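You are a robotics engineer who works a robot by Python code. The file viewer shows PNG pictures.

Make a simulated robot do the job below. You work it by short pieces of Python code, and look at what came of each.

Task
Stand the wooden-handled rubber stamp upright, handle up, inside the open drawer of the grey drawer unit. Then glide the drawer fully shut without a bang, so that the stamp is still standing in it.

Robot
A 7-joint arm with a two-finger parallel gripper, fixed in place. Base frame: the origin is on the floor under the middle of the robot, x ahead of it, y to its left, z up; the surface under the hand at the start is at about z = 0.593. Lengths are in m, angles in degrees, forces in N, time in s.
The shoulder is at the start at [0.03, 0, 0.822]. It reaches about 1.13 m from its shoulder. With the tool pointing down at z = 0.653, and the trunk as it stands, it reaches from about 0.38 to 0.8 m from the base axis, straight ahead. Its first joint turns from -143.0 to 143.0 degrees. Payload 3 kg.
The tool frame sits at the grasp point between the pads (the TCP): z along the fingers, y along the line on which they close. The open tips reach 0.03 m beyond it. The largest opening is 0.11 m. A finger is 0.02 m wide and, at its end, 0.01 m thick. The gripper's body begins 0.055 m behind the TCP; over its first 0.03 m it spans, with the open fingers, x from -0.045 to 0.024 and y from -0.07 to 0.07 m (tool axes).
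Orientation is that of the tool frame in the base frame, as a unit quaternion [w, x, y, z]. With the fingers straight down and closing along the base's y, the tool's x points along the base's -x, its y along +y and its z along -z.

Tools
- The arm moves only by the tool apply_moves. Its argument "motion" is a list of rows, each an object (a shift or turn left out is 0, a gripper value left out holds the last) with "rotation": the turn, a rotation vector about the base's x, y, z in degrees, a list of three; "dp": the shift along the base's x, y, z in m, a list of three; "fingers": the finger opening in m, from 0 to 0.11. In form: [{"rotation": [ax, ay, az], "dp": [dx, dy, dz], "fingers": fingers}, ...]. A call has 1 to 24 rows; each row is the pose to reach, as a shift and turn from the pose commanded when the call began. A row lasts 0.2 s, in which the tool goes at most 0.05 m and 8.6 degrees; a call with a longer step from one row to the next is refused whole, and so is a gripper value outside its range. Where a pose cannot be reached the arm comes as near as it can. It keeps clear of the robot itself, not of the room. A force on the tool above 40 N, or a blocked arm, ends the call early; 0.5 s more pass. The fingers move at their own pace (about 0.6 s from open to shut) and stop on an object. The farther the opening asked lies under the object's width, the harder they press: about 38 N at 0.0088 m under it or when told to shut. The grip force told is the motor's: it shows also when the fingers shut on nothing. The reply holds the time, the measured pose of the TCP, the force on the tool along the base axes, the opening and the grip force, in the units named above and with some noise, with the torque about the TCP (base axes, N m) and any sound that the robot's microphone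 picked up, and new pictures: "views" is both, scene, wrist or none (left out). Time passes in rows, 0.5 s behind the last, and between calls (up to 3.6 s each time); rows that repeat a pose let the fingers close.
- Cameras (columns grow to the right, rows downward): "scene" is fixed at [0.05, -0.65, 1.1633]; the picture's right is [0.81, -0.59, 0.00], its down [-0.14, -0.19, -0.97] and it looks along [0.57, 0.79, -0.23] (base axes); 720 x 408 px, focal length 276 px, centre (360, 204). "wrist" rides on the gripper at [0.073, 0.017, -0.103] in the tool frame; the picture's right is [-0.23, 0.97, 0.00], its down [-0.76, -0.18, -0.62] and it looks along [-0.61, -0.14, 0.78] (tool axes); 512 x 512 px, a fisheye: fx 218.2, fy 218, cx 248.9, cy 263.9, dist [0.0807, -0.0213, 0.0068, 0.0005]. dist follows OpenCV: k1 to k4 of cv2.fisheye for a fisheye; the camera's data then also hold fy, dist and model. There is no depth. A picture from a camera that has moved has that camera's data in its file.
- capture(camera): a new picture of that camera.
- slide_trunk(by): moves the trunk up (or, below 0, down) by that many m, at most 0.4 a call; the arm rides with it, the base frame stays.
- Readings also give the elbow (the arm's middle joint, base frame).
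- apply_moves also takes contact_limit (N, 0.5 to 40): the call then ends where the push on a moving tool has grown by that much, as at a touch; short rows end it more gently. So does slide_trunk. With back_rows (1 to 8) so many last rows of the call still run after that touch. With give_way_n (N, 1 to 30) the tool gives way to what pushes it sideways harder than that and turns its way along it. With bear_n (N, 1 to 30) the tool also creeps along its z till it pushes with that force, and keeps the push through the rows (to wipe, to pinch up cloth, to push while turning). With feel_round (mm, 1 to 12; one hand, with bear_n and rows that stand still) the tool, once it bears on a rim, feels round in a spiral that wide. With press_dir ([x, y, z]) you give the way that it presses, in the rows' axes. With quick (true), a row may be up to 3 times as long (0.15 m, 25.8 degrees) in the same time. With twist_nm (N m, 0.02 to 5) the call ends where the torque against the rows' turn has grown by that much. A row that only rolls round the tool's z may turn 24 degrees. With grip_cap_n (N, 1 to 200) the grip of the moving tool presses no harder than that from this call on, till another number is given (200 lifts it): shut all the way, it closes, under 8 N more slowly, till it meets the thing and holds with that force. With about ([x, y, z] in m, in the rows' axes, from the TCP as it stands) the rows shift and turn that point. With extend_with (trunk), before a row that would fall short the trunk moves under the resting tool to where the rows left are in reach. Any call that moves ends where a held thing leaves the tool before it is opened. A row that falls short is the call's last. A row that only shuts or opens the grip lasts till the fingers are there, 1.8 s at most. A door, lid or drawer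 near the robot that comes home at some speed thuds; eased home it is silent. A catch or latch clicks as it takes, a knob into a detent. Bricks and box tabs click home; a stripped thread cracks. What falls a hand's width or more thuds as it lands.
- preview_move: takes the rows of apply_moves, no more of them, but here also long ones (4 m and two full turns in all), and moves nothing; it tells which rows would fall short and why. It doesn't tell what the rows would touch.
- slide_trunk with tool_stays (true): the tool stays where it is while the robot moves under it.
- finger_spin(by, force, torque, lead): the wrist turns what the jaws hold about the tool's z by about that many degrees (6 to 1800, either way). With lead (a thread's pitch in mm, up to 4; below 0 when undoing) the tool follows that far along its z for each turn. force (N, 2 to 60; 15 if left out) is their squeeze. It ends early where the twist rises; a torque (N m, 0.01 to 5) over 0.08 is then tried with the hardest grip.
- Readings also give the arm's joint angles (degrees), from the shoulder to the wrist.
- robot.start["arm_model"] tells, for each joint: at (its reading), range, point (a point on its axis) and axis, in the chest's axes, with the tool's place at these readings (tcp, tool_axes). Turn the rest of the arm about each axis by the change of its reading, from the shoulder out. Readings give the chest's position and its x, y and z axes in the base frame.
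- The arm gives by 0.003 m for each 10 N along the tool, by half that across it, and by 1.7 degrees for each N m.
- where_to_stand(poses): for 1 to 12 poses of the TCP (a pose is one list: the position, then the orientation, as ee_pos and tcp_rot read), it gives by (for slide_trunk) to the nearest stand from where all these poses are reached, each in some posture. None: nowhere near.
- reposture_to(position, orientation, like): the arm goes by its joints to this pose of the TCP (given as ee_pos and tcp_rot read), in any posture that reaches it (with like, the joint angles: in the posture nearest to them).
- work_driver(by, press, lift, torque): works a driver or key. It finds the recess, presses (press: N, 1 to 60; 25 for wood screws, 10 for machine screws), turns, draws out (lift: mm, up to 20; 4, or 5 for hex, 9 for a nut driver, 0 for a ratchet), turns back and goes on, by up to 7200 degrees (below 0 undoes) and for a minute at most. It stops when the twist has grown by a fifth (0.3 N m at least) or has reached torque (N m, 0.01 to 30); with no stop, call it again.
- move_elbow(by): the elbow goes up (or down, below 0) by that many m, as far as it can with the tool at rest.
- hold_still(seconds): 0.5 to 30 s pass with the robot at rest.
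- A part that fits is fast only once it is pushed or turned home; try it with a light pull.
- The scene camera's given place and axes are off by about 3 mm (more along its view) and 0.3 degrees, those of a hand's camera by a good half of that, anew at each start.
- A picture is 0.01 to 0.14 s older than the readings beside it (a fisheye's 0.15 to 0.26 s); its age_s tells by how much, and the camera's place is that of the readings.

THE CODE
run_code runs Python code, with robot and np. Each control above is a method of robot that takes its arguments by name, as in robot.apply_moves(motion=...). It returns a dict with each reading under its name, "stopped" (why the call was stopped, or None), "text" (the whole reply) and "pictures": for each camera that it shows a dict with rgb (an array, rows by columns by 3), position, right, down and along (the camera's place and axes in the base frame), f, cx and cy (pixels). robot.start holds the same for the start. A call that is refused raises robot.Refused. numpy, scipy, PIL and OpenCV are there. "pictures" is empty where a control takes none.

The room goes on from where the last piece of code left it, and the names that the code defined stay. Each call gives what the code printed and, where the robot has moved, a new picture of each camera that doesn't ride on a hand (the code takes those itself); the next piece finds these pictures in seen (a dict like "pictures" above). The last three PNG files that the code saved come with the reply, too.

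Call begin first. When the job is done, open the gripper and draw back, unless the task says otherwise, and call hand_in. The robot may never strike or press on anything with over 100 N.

Request:
begin()

```text
The code runs in /workdir/runs/start0.
time: 0.0
ee_pos: [0.5863, 0.1997, 1.0866]
tcp_rot: [-0.001, 0.0, 1.0, -0.001]
force: [0.6, -0.1, 0.6]
ft_torque: [-0.04, -0.02, -0.01]
finger_gap: 0.1099
grasp_force: 0.0
joint angles: [-22.0, 12.1, 1.3, 9.9, -2.2, 34.7, 19.9]
elbow: [0.36, 0.1192, 1.3374]
trunk travel left (down, up): [-0.2, 0.29]
chest position: [-0.0002, 0.0002, 0.9053]
chest axes: [[1.0, 0.0, -0.0006], [0.0, 1.0, 0.0], [0.0006, 0.0, 1.0]]
at 0 s; pictures: scene
```

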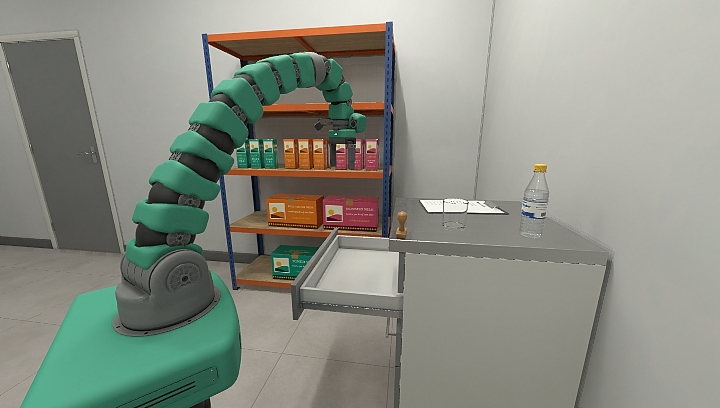

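```python
from PIL import Image
print(robot.start.keys())
print(robot.start['arm_model'])
r=robot.capture(camera='wrist')
print(r['text'])
p=r['pictures']['wrist']; print({k:v for k,v in p.items() if k!='rgb'})
Image.fromarray(p['rgb']).resize((1024,1024),Image.LANCZOS).save('w.png')
s=robot.start['pictures']['scene']; print({k:v for k,v in s.items() if k!='rgb'})
Image.fromarray(s['rgb'][130:370,270:630]).resize((1440,960),Image.LANCZOS).save('s.png')
```

```text
dict_keys(['stopped', 'text', 'time', 'ee_pos', 'tcp_rot', 'force', 'ft_torque', 'finger_gap', 'grasp_force', 'joint angles', 'elbow', 'trunk travel left (down, up)', 'chest position', 'chest axes', 'pictures', 'arm_model'])
{'at': [-22.03, 12.14, 1.33, 9.89, -2.2, 34.67, 19.93], 'range': [[-141.0, 141.0], [-24.0, 37.0], [-36.0, 36.0], [-17.0, 37.0], [-164.0, 164.0], [-39.0, 39.0], [-172.0, 172.0]], 'point': [[0.0295, 0.0, -0.0835], [0.0709, 0.0167, 0.1375], [0.1506, 0.0472, 0.2534], [0.3594, 0.1181, 0.4301], [0.425, 0.1419, 0.4475], [0.5845, 0.1997, 0.3783], [0.5845, 0.1997, 0.3183]], 'axis': [[0.0006, 0.0, -1.0], [-1.1252, 2.781, -0.0006], [1.4925, 0.6036, -1.1866], [-1.3968, 3.7453, 0.1483], [0.9121, 0.3306, 0.2423], [-1.0221, 2.8205, -0.0004], [0.0003, 0.0, -1.0]], 'slides': [False, False, False, False, False, False, False], 'tcp': [0.5845, 0.1997, 0.1833], 'tool_axes': [[-1.0, 0.0001, -0.0003], [0.0001, 1.0, 0.0], [0.0003, 0.0, -1.0]]}
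taken
{'position': array([0.5126, 0.217 , 1.1892]), 'right': array([ 2.272e-01,  9.739e-01, -1.000e-04]), 'down': array([ 0.7626, -0.1778,  0.622 ]), 'along': array([ 0.6057, -0.1413, -0.7831]), 'f': 218.2, 'cx': 248.9, 'cy': 263.9, 'fy': 218.0, 'dist': array([ 0.0807, -0.0213,  0.0068,  0.0005]), 'model': 'fisheye', 'age_s': 0.247}
{'position': array([ 0.05  , -0.65  ,  1.1633]), 'right': array([ 0.8097, -0.5869,  0.    ]), 'down': array([-0.1365, -0.1883, -0.9726]), 'along': array([ 0.5708,  0.7875, -0.2325]), 'f': 275.5, 'cx': 360.0, 'cy': 204.0, 'age_s': 0.028}
at 0 s; pictures: w.png, s.png
```

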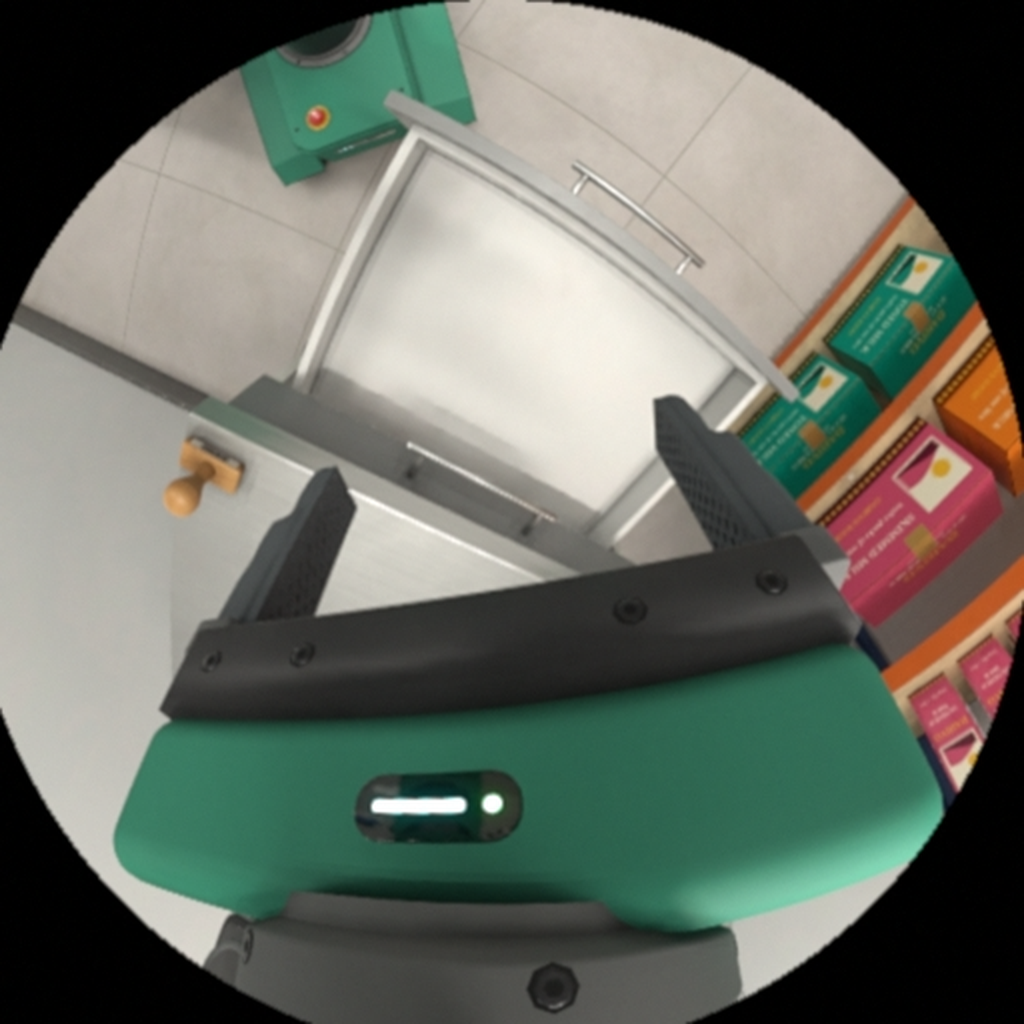

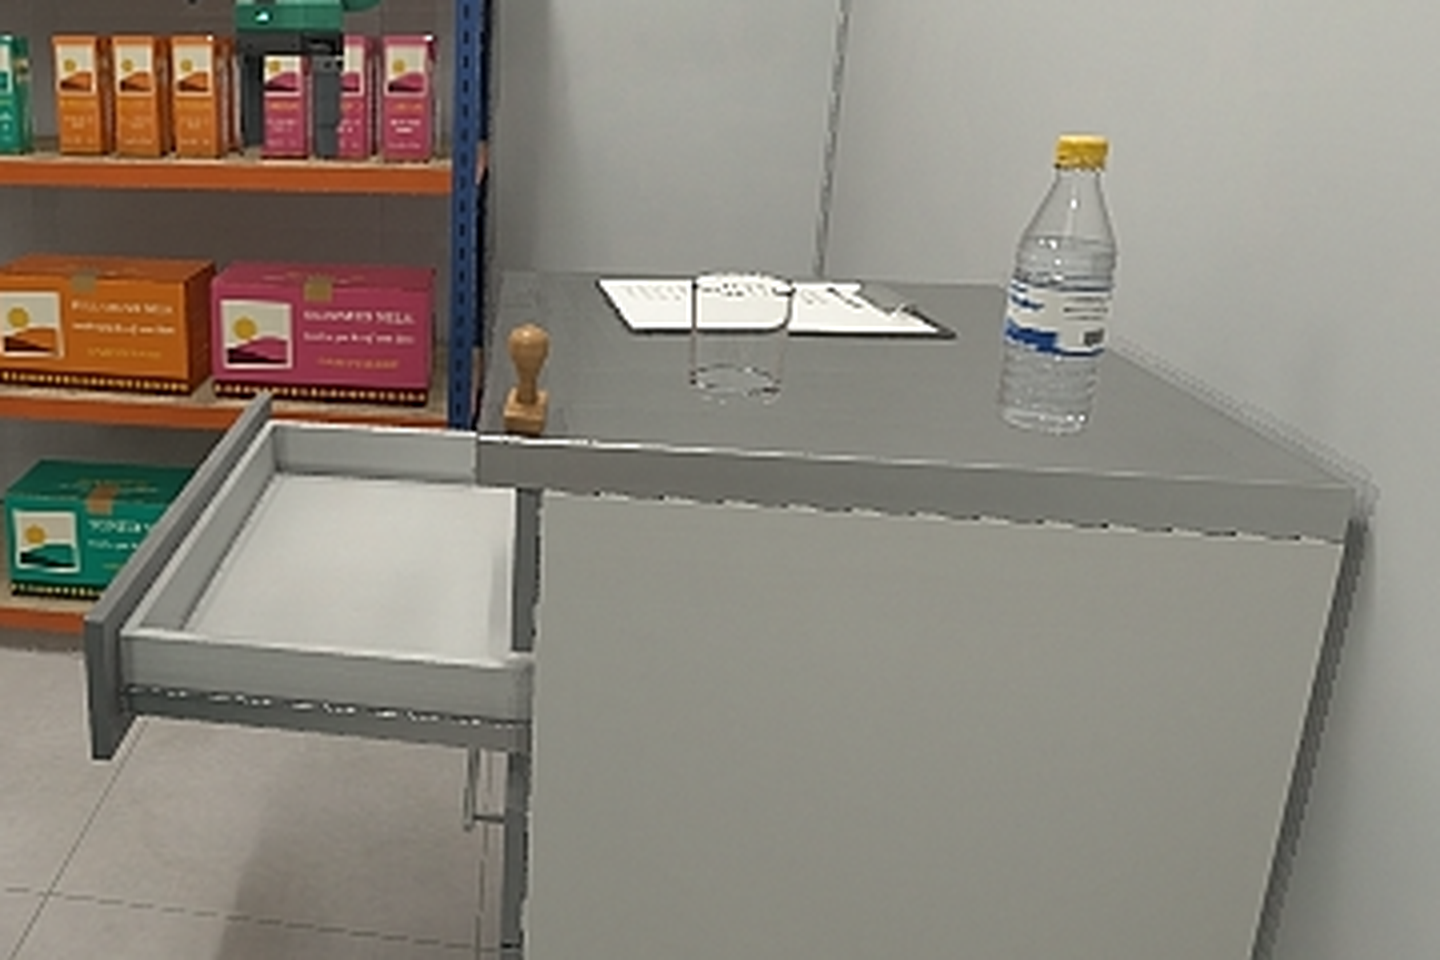

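```python
import cv2
from scipy.spatial.transform import Rotation as Rot
def ray(p,u,v):
    if p.get('model')=='fisheye':
        K=np.array([[p['f'],0,p['cx']],[0,p['fy'],p['cy']],[0,0,1.]])
        x=(u-p['cx'])/p['f']; y=(v-p['cy'])/p['fy']; td=np.hypot(x,y); k=p['dist']; t=td
        for _ in range(30):
            f=t*(1+k[0]*t**2+k[1]*t**4+k[2]*t**6+k[3]*t**8)-td
            df=1+3*k[0]*t**2+5*k[1]*t**4+7*k[2]*t**6+9*k[3]*t**8
            t-=f/df
        s=np.sin(t)/max(td,1e-9); d=np.array([x*s,y*s,np.cos(t)])
    else:
        d=np.array([(u-p['cx'])/p['f'],(v-p['cy'])/p['f'],1.])
    w=d[0]*np.array(p['right'])+d[1]*np.array(p['down'])+d[2]*np.array(p['along'])
    return np.array(p['position']),w/np.linalg.norm(w)
def proj(p,X):
    X=np.atleast_2d(X)-np.array(p['position'])
    x=X@np.array(p['right']);y=X@np.array(p['down']);z=X@np.array(p['along'])
    if p.get('model')=='fisheye':
        r=np.hypot(x,y);t=np.arctan2(r,z);k=p['dist']
        td=t*(1+k[0]*t**2+k[1]*t**4+k[2]*t**6+k[3]*t**8)
        return np.stack([p['cx']+p['f']*td*x/np.maximum(r,1e-9),p['cy']+p['fy']*td*y/np.maximum(r,1e-9)],1)
    return np.stack([p['cx']+p['f']*x/z,p['cy']+p['f']*y/z],1)
def tri(*obs):
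    A=np.zeros((3,3));b=np.zeros(3);R=[]
    for p,u,v in obs:
        o,d=ray(p,u,v);M=np.eye(3)-np.outer(d,d);A+=M;b+=M@o;R.append((o,M))
    X=np.linalg.solve(A,b)
    return X.round(4),[round(float(np.linalg.norm(M@(X-o))),4) for o,M in R]
def onz(p,u,v,z):
    o,d=ray(p,u,v);return (o+d*(z-o[2])/d[2]).round(4)
w0=p; s0=s
def S(u,v): return (s0,(u+.5)/4-.5+270,(v+.5)/4-.5+130)
def W(u,v): return (w0,(u+.5)/2-.5,(v+.5)/2-.5)
print('ball',tri(S(528,346),W(182,497)))
print('front near top',tri(S(95,617),W(392,97)))
print('front far top',tri(S(267,396),W(795,393)))
print('inner near',tri(S(125,628),W(415,131)))
print('inner far',tri(S(270,424),W(765,385)))
print('top corner',tri(S(478,434),W(190,410)))
print('floor far',tri(S(278,476),W(732,372)))
```

```text
ball (array([ 0.621 , -0.0749,  0.9334]), [0.0012, 0.0012])
front near top (array([0.3548, 0.1482, 0.6945]), [0.0012, 0.0012])
front far top (array([0.7665, 0.5603, 0.6927]), [0.0039, 0.0039])
inner near (array([0.3878, 0.1587, 0.6679]), [0.0016, 0.0016])
inner far (array([0.7582, 0.5309, 0.6644]), [0.0008, 0.0008])
top corner (array([ 0.5706, -0.0744,  0.873 ]), [0.0032, 0.0032])
floor far (array([0.7601, 0.5135, 0.5969]), [0.0022, 0.0022])
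at 0 s; pictures: none, as the robot has not moved
```

```python
for n,(u,v) in dict(stamp=(526,428),glass=(735,385),bottle=(1045,420),c1=(478,434),c2=(1355,487),c3=(500,270),c4=(1000,285)).items():
    print(n,onz(*S(u,v),0.868))
print('handle low',onz(*W(575,165),0.64),onz(*W(703,264),0.64))
print('handle up',onz(*W(408,445),0.79),onz(*W(555,519),0.79))
def q2R(q): return Rot.from_quat([q[1],q[2],q[3],q[0]])
def R2q(R):
    q=R.as_quat(); return [float(q[3]),float(q[0]),float(q[1]),float(q[2])]
R0=q2R([0,0,1,0])
def Rz(a): return Rot.from_euler('z',a,degrees=True)
for yaw in (-135,-90,-45,0,45,90,135):
    print(yaw, robot.where_to_stand(poses=[[0.62,-0.075,0.93]+R2q(Rz(yaw)*R0),[0.62,-0.075,1.05]+R2q(Rz(yaw)*R0)])['text'], robot.where_to_stand(poses=[[0.62,0.28,0.66]+R2q(Rz(yaw)*R0),[0.62,0.28,1.05]+R2q(Rz(yaw)*R0)])['text'])
```

```text
stamp [ 0.6237 -0.0745  0.868 ]
glass [ 0.8455 -0.1031  0.868 ]
bottle [ 0.9671 -0.301   0.868 ]
c1 [ 0.585  -0.0626  0.868 ]
c2 [ 0.9936 -0.483   0.868 ]
c3 [1.0086 0.3689 0.868 ]
c4 [ 1.4387 -0.0505  0.868 ]
handle low [0.4608 0.3154 0.64  ] [0.5946 0.4529 0.64  ]
handle up [0.6931 0.0791 0.79  ] [0.8229 0.2118 0.79  ]
-135 by: 0.0 by: 0.1
-90 by: 0.0 by: 0.1
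-45 by: 0.0 by: 0.1
0 by: 0.0 by: 0.1
45 by: 0.0 by: 0.1
90 by: 0.0 by: 0.1
135 by: 0.0 by: 0.1
at 0 s; pictures: scene
```

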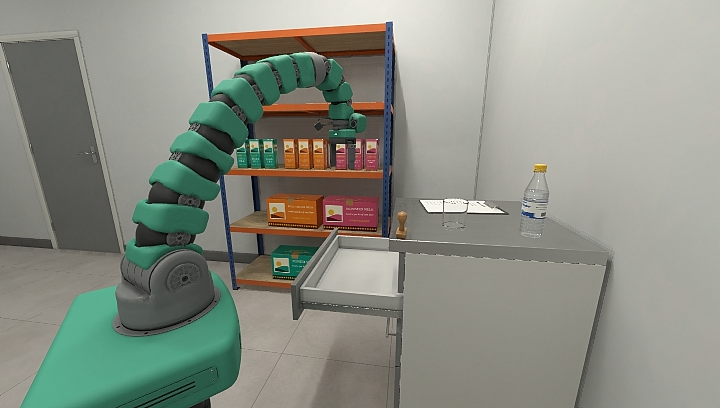

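```python
cmd={'p':np.array([0.5863,0.1997,1.0866]),'R':R0}
def rows_to(P,R=None,step=0.03,astep=6,fingers=None,ease=True):
    R=cmd['R'] if R is None else R
    dp=np.array(P)-cmd['p']; rv=(R*cmd['R'].inv()).as_rotvec(degrees=True)
    n=int(max(1,np.ceil(np.linalg.norm(dp)/step),np.ceil(np.linalg.norm(rv)/astep)))
    out=[]
    for i in range(1,n+1):
        r={'dp':list(map(float,dp*i/n)),'rotation':list(map(float,rv*i/n))}
        if fingers is not None: r['fingers']=fingers
        out.append(r)
    return out
def brief(r):
    print({k:r.get(k) for k in ('time','stopped','ee_pos','tcp_rot','force','ft_torque','finger_gap','grasp_force','joint angles')})
    t=[l for l in r['text'].split('\n') if not l.startswith(('time','ee_pos','tcp_rot','force:','ft_torque','finger_gap','grasp_force','joint angles','elbow','trunk travel','chest'))]
    if t: print('  TEXT:',t)
def go(P,R=None,step=0.03,astep=6,fingers=None,**kw):
    R=cmd['R'] if R is None else R
    while True:
        rows=rows_to(P,R,step,astep,fingers)
        last=len(rows)<=24; rows=rows[:24]
        r=robot.apply_moves(motion=rows,**kw)
        if r['stopped']:
            cmd['p']=np.array(r['ee_pos']);cmd['R']=q2R(r['tcp_rot']);break
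        cmd['p']=cmd['p']+np.array(rows[-1]['dp']);cmd['R']=Rot.from_rotvec(rows[-1]['rotation'],degrees=True)*cmd['R']
        if last:break
    brief(r);return r
def pv(P,R=None):
    R=cmd['R'] if R is None else R
    rows=rows_to(P,R,0.05,8)[:24]
    print(robot.preview_move(motion=rows)['text'])
def wrist(name='w.png',crop=None,sc=2):
    robot.hold_still(seconds=0.5)
    p=robot.capture(camera='wrist')['pictures']['wrist']
    im=p['rgb'] if crop is None else p['rgb'][crop[1]:crop[3],crop[0]:crop[2]]
    Image.fromarray(im).resize((im.shape[1]*sc,im.shape[0]*sc),Image.LANCZOS).save(name);return p
pv([0.58,-0.075,1.06],Rz(45)*R0)
pv([0.58,-0.075,1.06],Rz(-45)*R0)
```

```text
every row is in reach
every row is in reach
at 0 s; pictures: scene
```

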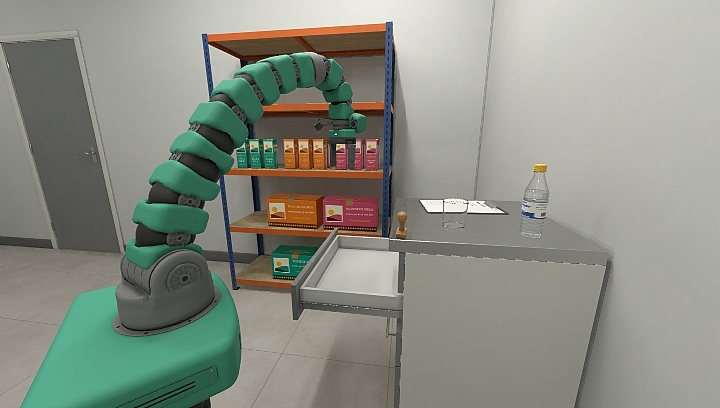

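```python
r=go([0.60,-0.03,1.06],Rz(-45)*R0)
w1=wrist('w1.png')
r=go([0.62,-0.075,1.03],Rz(45)*R0)
w2=wrist('w2.png')
```

```text
{'time': 2.8, 'stopped': None, 'ee_pos': [0.5986, -0.0294, 1.061], 'tcp_rot': [0.001, 0.383, 0.924, 0.0], 'force': [0.6, 0.0, -0.1], 'ft_torque': [0.01, -0.03, 0.01], 'finger_gap': 0.1099, 'grasp_force': 0.1, 'joint angles': [-5.6, 10.4, 5.6, 13.3, -9.6, 31.7, 43.9]}
  TEXT: ["joints allow a turn about the tool's z of: [130.0, -210.0]"]
{'time': 6.9, 'stopped': None, 'ee_pos': [0.6192, -0.0754, 1.0308], 'tcp_rot': [-0.001, -0.383, 0.924, 0.001], 'force': [0.4, -0.8, 0.3], 'ft_torque': [-0.01, 0.0, -0.01], 'finger_gap': 0.1099, 'grasp_force': 0.0, 'joint angles': [-8.1, 11.8, 10.0, 12.1, -16.3, 31.5, -50.1]}
  TEXT: ["joints allow a turn about the tool's z of: [220.0, -120.0]"]
at 7 s; pictures: scene, w1.png, w2.png
```

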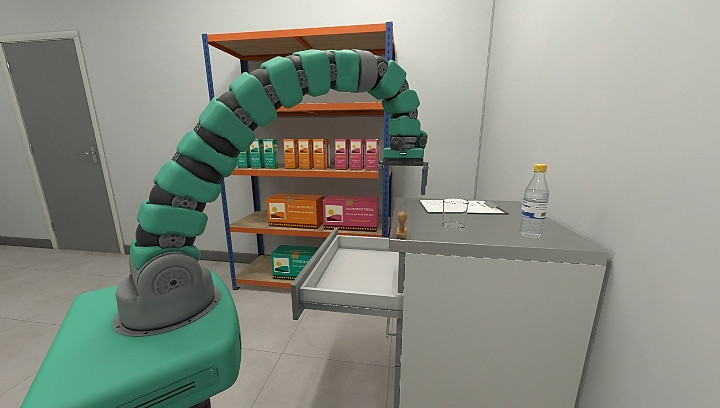

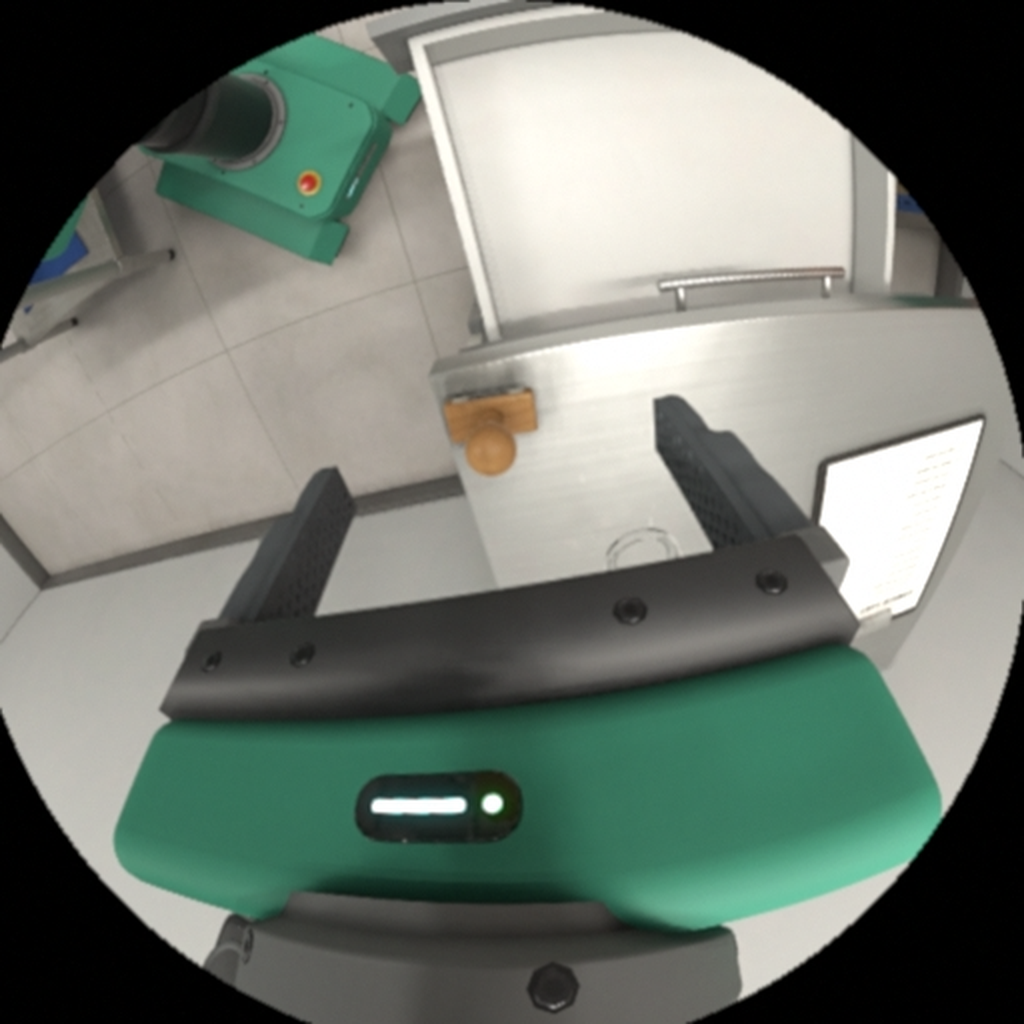

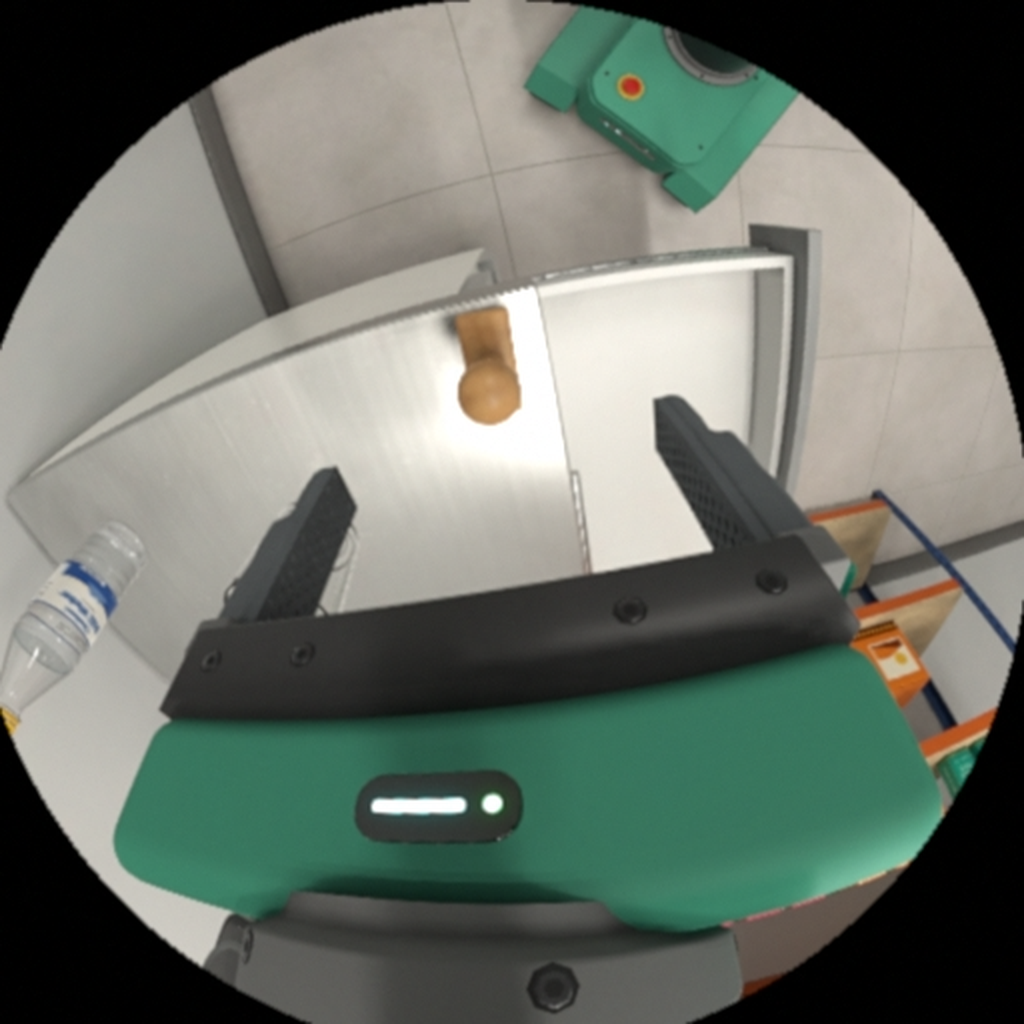

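```python
def V(p,u,v): return (p,(u+.5)/2-.5,(v+.5)/2-.5)
B=tri(V(w1,491,450),V(w2,489.5,393),W(182,497),S(528,346));print('ball',B)
B=tri(V(w1,491,450),V(w2,489.5,393));print('ball',B)
for p,rad in ((w1,25),(w2,31)):
    print('dia',2*np.linalg.norm(B[0]-p['position'])*rad/2/218)
print('corner',tri(V(w1,430,375),V(w2,537,287),W(190,410)))
print('base near front corner',tri(V(w1,443,404),V(w2,506,308),W(184,442)))
print('base near back corner',tri(V(w1,453,443),V(w2,457,317)))
print('base far front corner',tri(V(w1,532,391),W(245,463)))
print('upper handle near',tri(V(w1,659,287),V(w2,575,472),W(408,445)))
print('upper handle far',tri(V(w1,844,272),W(555,519)))
print('drawer inner near',tri(V(w1,410,40),V(w2,791,256),W(415,127)))
print('drawer floor near',tri(V(w1,435,66),V(w2,755,270)))
ims=[Image.fromarray(w1['rgb'][180:260,200:290]).resize((720,640),Image.BICUBIC),Image.fromarray(w2['rgb'][140:220,200:290]).resize((720,640),Image.BICUBIC)]
o=Image.new('RGB',(1440,640));o.paste(ims[0],(0,0));o.paste(ims[1],(720,0));o.save('c.png')
```

```text
ball (array([ 0.6216, -0.0764,  0.9328]), [0.0014, 0.003, 0.0018, 0.0017])
ball (array([ 0.6231, -0.0776,  0.9294]), [0.0019, 0.0019])
dia 0.0307037905782123
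dia 0.031022137748208375
corner (array([ 0.5712, -0.0778,  0.866 ]), [0.0012, 0.0032, 0.002])
base near front corner (array([ 0.5898, -0.0871,  0.8827]), [0.0034, 0.0025, 0.001])
base near back corner (array([ 0.6089, -0.1084,  0.8833]), [0.0016, 0.0016])
base far front corner (array([ 0.6355, -0.0496,  0.8682]), [0.0018, 0.0018])
upper handle near (array([0.7058, 0.0692, 0.7606]), [0.0014, 0.0008, 0.0006])
upper handle far (array([0.8425, 0.2115, 0.7657]), [0.0006, 0.0006])
drawer inner near (array([0.3809, 0.1582, 0.6572]), [0.0026, 0.0014, 0.0014])
drawer floor near (array([0.4096, 0.1539, 0.6188]), [0.0049, 0.0049])
at 7 s; pictures: c.png
```

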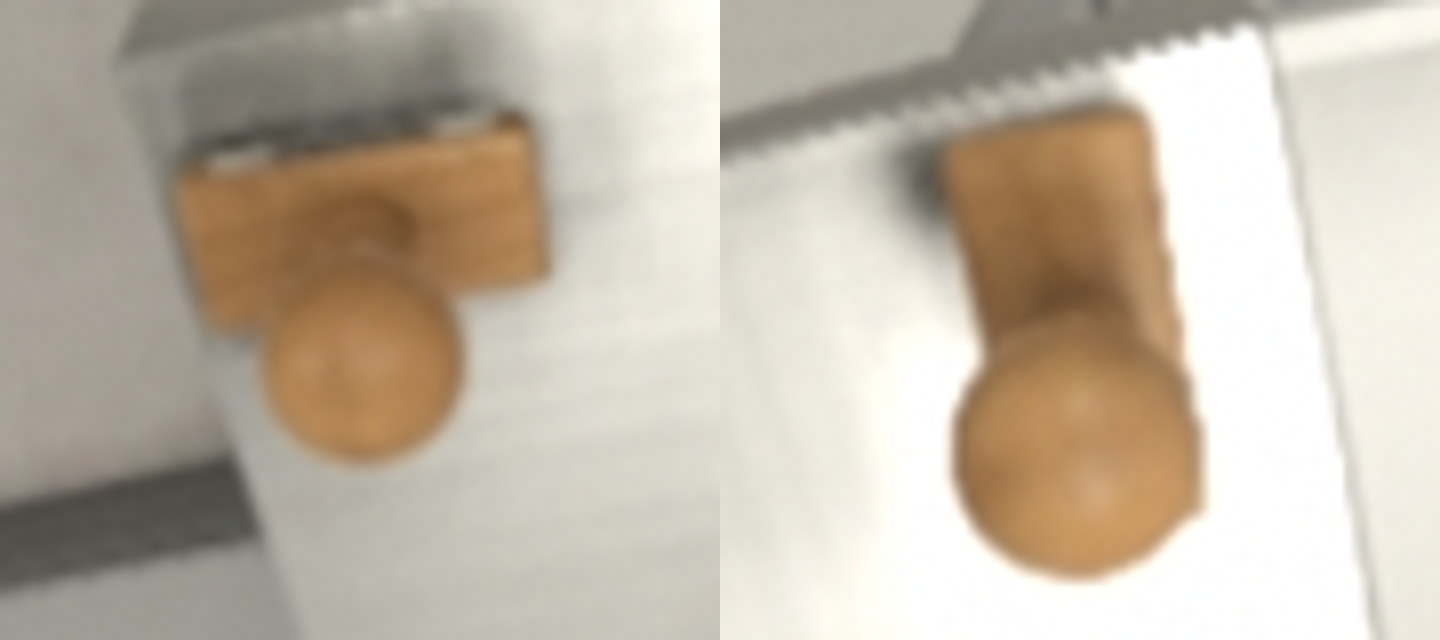

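```python
def C(p,u,v,x0,y0,sc): return (p,(u+.5)/sc-.5+x0,(v+.5)/sc-.5+y0)
cs=[onz(*C(w1,u,v,200,180,8),0.885) for u,v in ((180,180),(530,120),(548,277),(210,332))]
print(cs,np.mean(cs,0)); d=cs[1]-cs[0];print(np.degrees(np.arctan2(d[1],d[0])),np.linalg.norm(d),np.linalg.norm(cs[2]-cs[1]))
r=go([0.622,-0.077,0.985],fingers=0.07,step=0.015)
w3=wrist('w3.png')
print(proj(w3,[0.622,-0.077,0.931])*2)
```

```text
[array([ 0.5877, -0.0843,  0.885 ]), array([ 0.6323, -0.0439,  0.885 ]), array([ 0.6514, -0.0664,  0.885 ]), array([ 0.6063, -0.1073,  0.885 ])] [ 0.619425 -0.075475  0.885   ]
42.171215107732365 0.060177404397331706 0.029513725620463442
{'time': 8.5, 'stopped': None, 'ee_pos': [0.6212, -0.0772, 0.9863], 'tcp_rot': [-0.002, -0.381, 0.924, 0.0], 'force': [0.1, -0.1, -0.3], 'ft_torque': [-0.03, -0.02, -0.02], 'finger_gap': 0.0701, 'grasp_force': 0.0, 'joint angles': [-7.2, 12.0, 10.4, 14.1, -16.8, 28.6, -49.1]}
  TEXT: ["joints allow a turn about the tool's z of: [220.0, -120.0]"]
[[495.3981035  430.74235924]]
at 9 s; pictures: scene, w3.png
```

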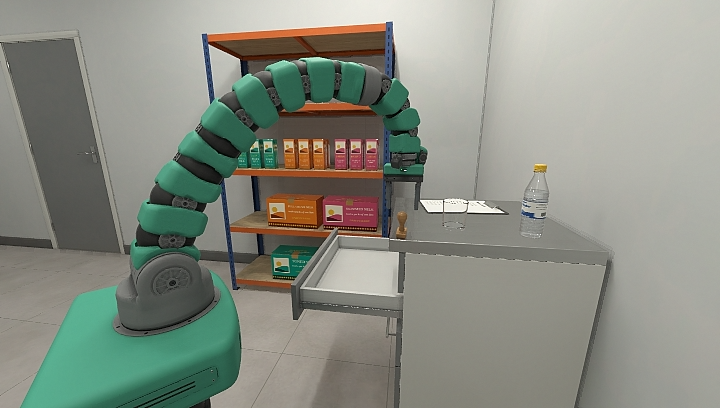

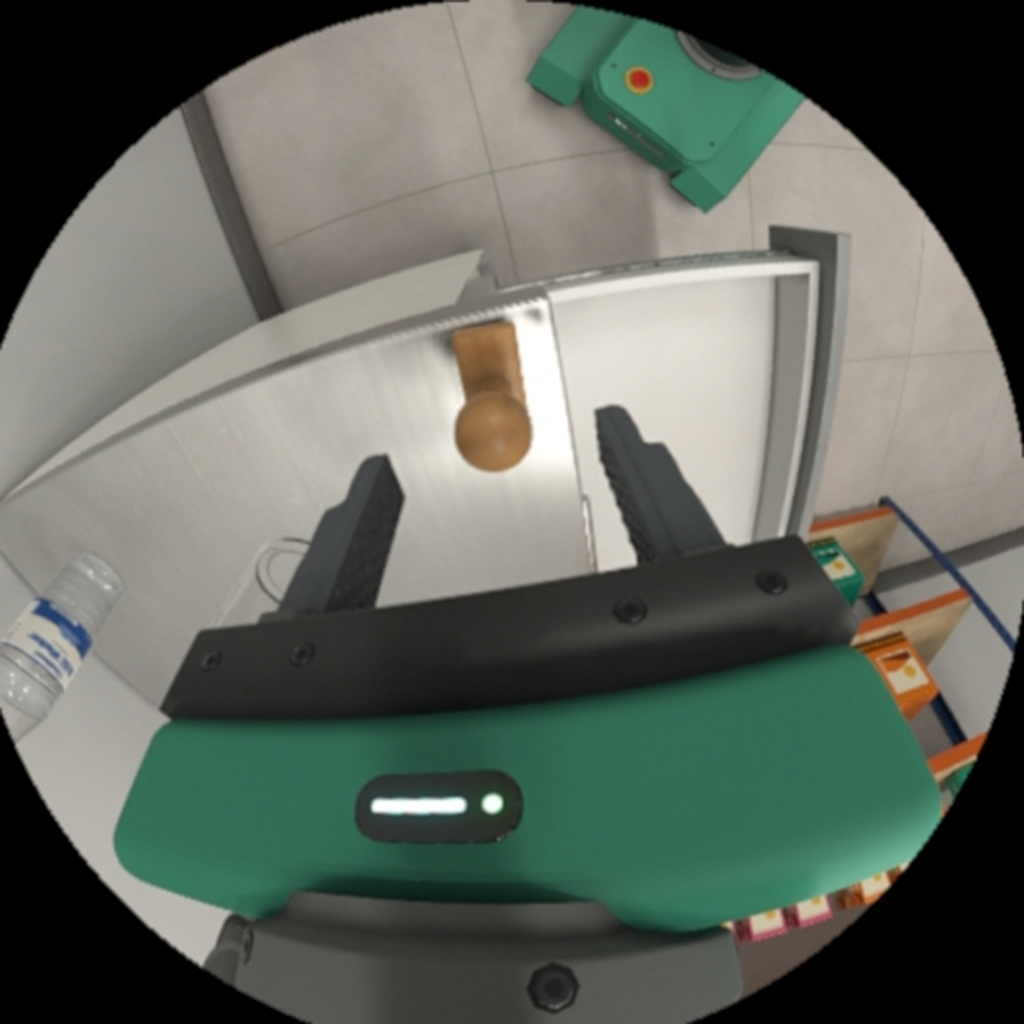

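```python
print(tri(V(w1,491,450),V(w2,489.5,393),V(w3,493.5,431.5),S(528,346)))
r=go([0.6222,-0.0765,0.928],Rz(44)*R0,step=0.008,contact_limit=4)
w4=wrist('w4.png')
print(proj(w4,[0.622,-0.077,0.931])*2)
```

```text
(array([ 0.6216, -0.0772,  0.9336]), [0.0022, 0.0024, 0.0012, 0.0015])
{'time': 11.8, 'stopped': None, 'ee_pos': [0.6214, -0.0759, 0.9307], 'tcp_rot': [-0.001, -0.375, 0.927, -0.001], 'force': [-0.2, 0.4, 0.7], 'ft_torque': [0.01, -0.02, 0.01], 'finger_gap': 0.0701, 'grasp_force': 0.1, 'joint angles': [-6.0, 12.6, 10.5, 16.2, -17.3, 25.3, -46.8]}
  TEXT: ["joints allow a turn about the tool's z of: [230.0, -120.0]"]
[[497.4880279  509.14273854]]
at 12 s; pictures: scene, w4.png
```

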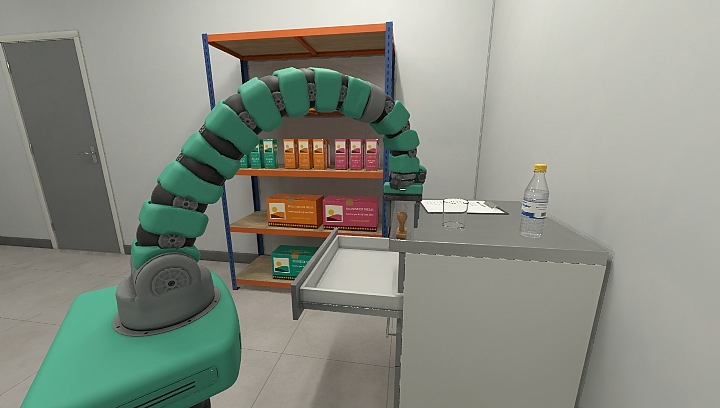

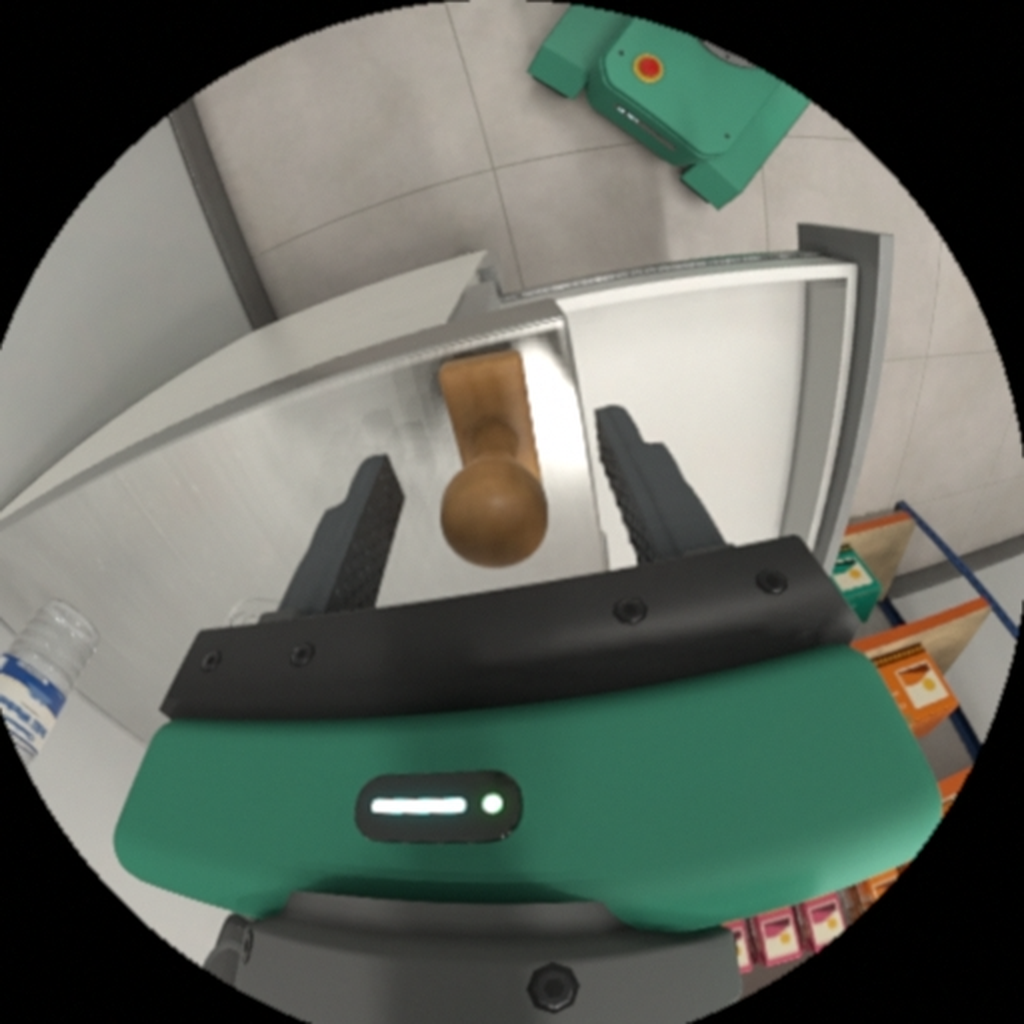

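```python
r=robot.apply_moves(motion=[{'fingers':0.055},{'fingers':0.045},{'fingers':0.04},{'fingers':0.04}]);brief(r)
r=robot.apply_moves(motion=[{'fingers':0.0}]*3,grip_cap_n=18);brief(r)
r=robot.hold_still(seconds=1);brief(r)
zg=r['ee_pos'][2]
w5=wrist('w5.png',crop=(170,150,330,310),sc=5)
r=go(cmd['p']+[0,0,0.04],step=0.008)
w6=wrist('w6.png',crop=(170,150,330,310),sc=5)
Image.fromarray(robot.capture(camera='scene')['pictures']['scene']['rgb'][150:270,350:470]).resize((960,960),Image.BICUBIC).save('s.png')
```

```text
{'time': 13.5, 'stopped': None, 'ee_pos': [0.6207, -0.076, 0.929], 'tcp_rot': [0.0, -0.375, 0.927, 0.0], 'force': [-0.5, 0.7, 0.0], 'ft_torque': [0.02, 0.03, 0.0], 'finger_gap': 0.0402, 'grasp_force': 0.1, 'joint angles': [-6.0, 12.5, 10.6, 16.3, -17.3, 25.3, -46.9]}
  TEXT: ['mean force: [-0.05, 0.11, -0.03]', "joints allow a turn about the tool's z of: [230.0, -120.0]"]
{'time': 15.3, 'stopped': None, 'ee_pos': [0.6212, -0.0771, 0.9294], 'tcp_rot': [-0.002, -0.374, 0.927, 0.0], 'force': [-0.9, 0.2, 0.8], 'ft_torque': [0.02, -0.02, 0.0], 'finger_gap': 0.0299, 'grasp_force': 18.1, 'joint angles': [-6.0, 12.6, 10.6, 16.2, -17.2, 25.4, -47.1]}
  TEXT: ['mean force: [-0.02, 0.19, -0.09]', "joints allow a turn about the tool's z of: [230.0, -120.0]"]
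{'time': 16.3, 'stopped': None, 'ee_pos': [0.6212, -0.0771, 0.9294], 'tcp_rot': [-0.002, -0.374, 0.927, 0.0], 'force': [0.5, 0.4, 0.6], 'ft_torque': [0.0, -0.01, 0.01], 'finger_gap': 0.0299, 'grasp_force': 18.0, 'joint angles': [-6.0, 12.6, 10.6, 16.2, -17.2, 25.4, -47.1]}
  TEXT: ['mean force: [-0.16, -0.15, -0.12]']
{'time': 18.5, 'stopped': None, 'ee_pos': [0.6211, -0.0764, 0.9684], 'tcp_rot': [-0.002, -0.374, 0.927, 0.0], 'force': [0.0, -0.5, -1.2], 'ft_torque': [-0.01, 0.01, 0.03], 'finger_gap': 0.0299, 'grasp_force': 18.7, 'joint angles': [-6.6, 12.2, 10.3, 14.8, -16.6, 27.6, -47.7]}
  TEXT: ["joints allow a turn about the tool's z of: [220.0, -120.0]"]
at 19 s; pictures: scene, w5.png, w6.png, s.png
```

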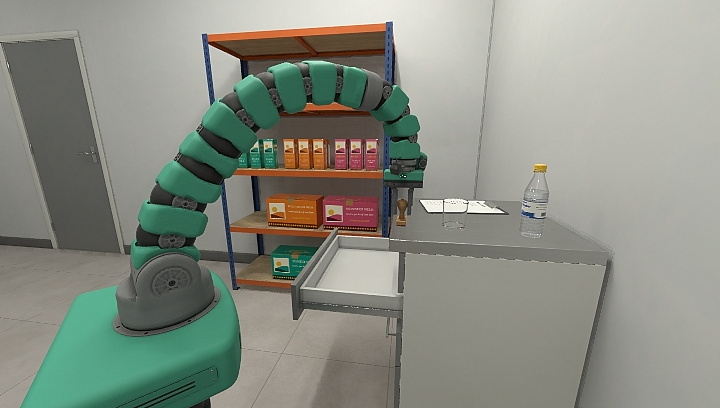

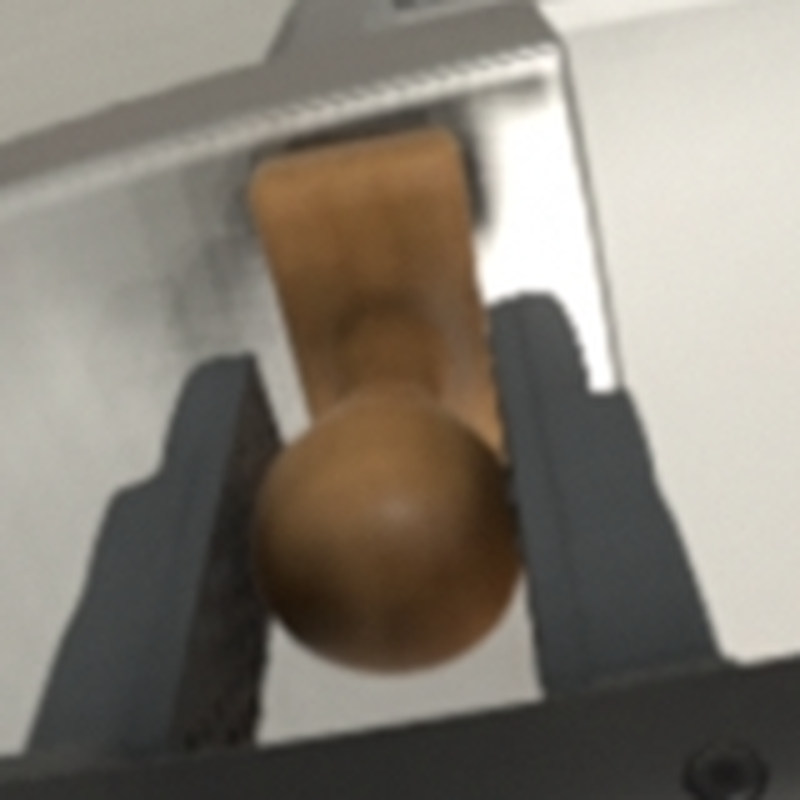

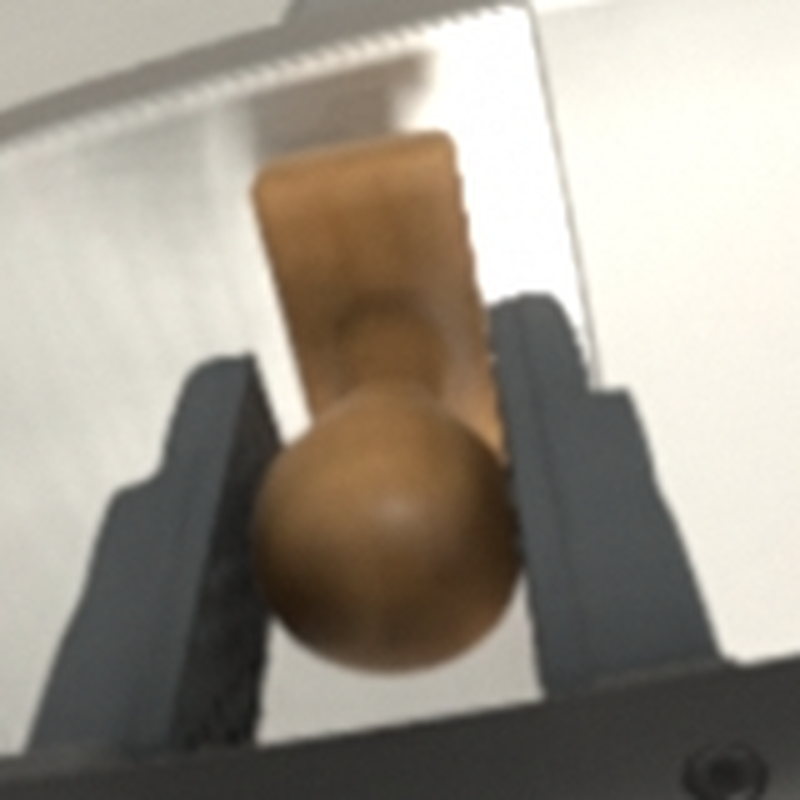

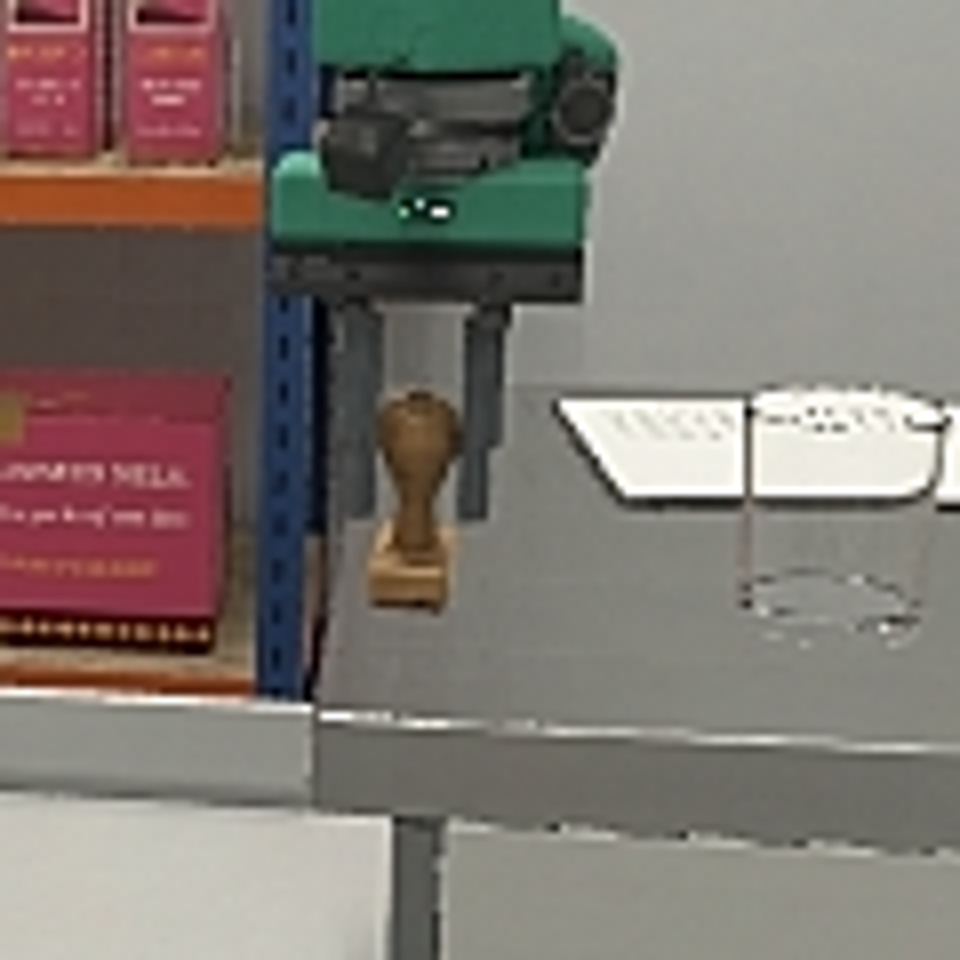

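```python
def uv(u,v,z): return np.array([(u+v)*0.70711,(v-u)*0.70711,z])
def touv(P): return np.array([(P[0]-P[1])*0.70711,(P[0]+P[1])*0.70711,P[2]]).round(4)
pv(uv(0.29,0.58,0.968),Rz(-44)*R0)
r=go(uv(0.29,0.58,0.968),Rz(-44)*R0,step=0.02,astep=5)
pv(uv(0.29,0.58,0.65))
w7=wrist('w7.png')
```

```text
every row is in reach
{'time': 23.1, 'stopped': None, 'ee_pos': [0.6148, 0.2054, 0.9684], 'tcp_rot': [0.001, 0.376, 0.927, 0.003], 'force': [-0.1, 0.6, -0.9], 'ft_torque': [0.01, -0.03, -0.02], 'finger_gap': 0.0299, 'grasp_force': 18.5, 'joint angles': [-14.0, 13.6, -3.8, 13.5, 5.9, 28.1, 62.6]}
  TEXT: ["joints allow a turn about the tool's z of: [110.0, -230.0]"]
every row is in reach
at 24 s; pictures: scene, w7.png
```

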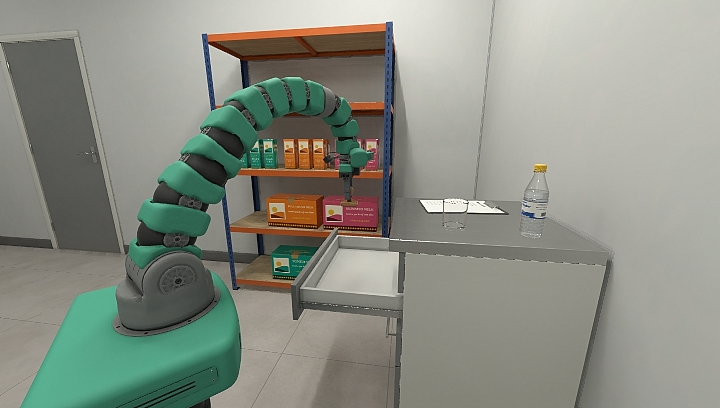

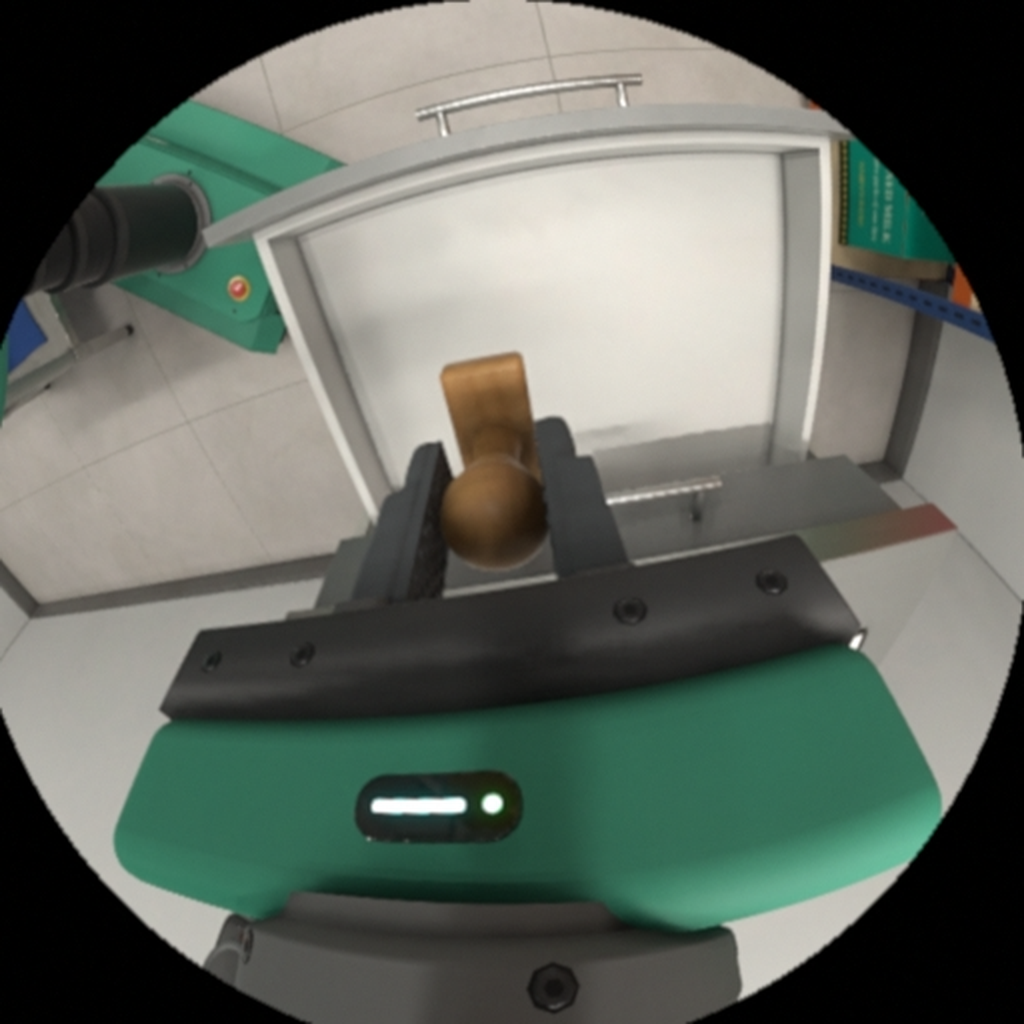

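```python
r=go(uv(0.29,0.58,0.85),step=0.02)
w8=wrist('w8.png')
r=go(uv(0.29,0.58,0.745),step=0.015)
w9=wrist('w9.png')
print(r['text'])
```

```text
{'time': 25.2, 'stopped': None, 'ee_pos': [0.614, 0.2046, 0.8513], 'tcp_rot': [0.001, 0.374, 0.928, 0.001], 'force': [-0.8, 0.0, -1.5], 'ft_torque': [0.0, -0.04, 0.0], 'finger_gap': 0.0299, 'grasp_force': 18.2, 'joint angles': [-14.3, 15.3, -4.3, 17.0, 6.6, 21.9, 61.7]}
  TEXT: ["joints allow a turn about the tool's z of: [110.0, -240.0]"]
{'time': 27.5, 'stopped': None, 'ee_pos': [0.6116, 0.2052, 0.7452], 'tcp_rot': [0.001, 0.374, 0.928, 0.001], 'force': [0.2, 0.1, -0.1], 'ft_torque': [0.02, 0.0, -0.01], 'finger_gap': 0.0299, 'grasp_force': 18.3, 'joint angles': [-14.3, 18.1, -4.6, 18.4, 7.0, 17.3, 61.5]}
  TEXT: ["joints allow a turn about the tool's z of: [110.0, -240.0]"]
time: 27.5
ee_pos: [0.6116, 0.2052, 0.7452]
tcp_rot: [0.001, 0.374, 0.928, 0.001]
force: [0.2, 0.1, -0.1]
ft_torque: [0.02, 0.0, -0.01]
finger_gap: 0.0299
grasp_force: 18.3
joint angles: [-14.3, 18.1, -4.6, 18.4, 7.0, 17.3, 61.5]
elbow: [0.4504, 0.1553, 1.1532]
joints allow a turn about the tool's z of: [110.0, -240.0]
trunk travel left (down, up): [-0.2, 0.29]
chest position: [-0.0001, 0.0002, 0.9053]
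chest axes: [[1.0, 0.0, -0.0006], [0.0, 1.0, 0.0], [0.0006, 0.0, 1.0]]
at 28 s; pictures: scene, w8.png, w9.png
```

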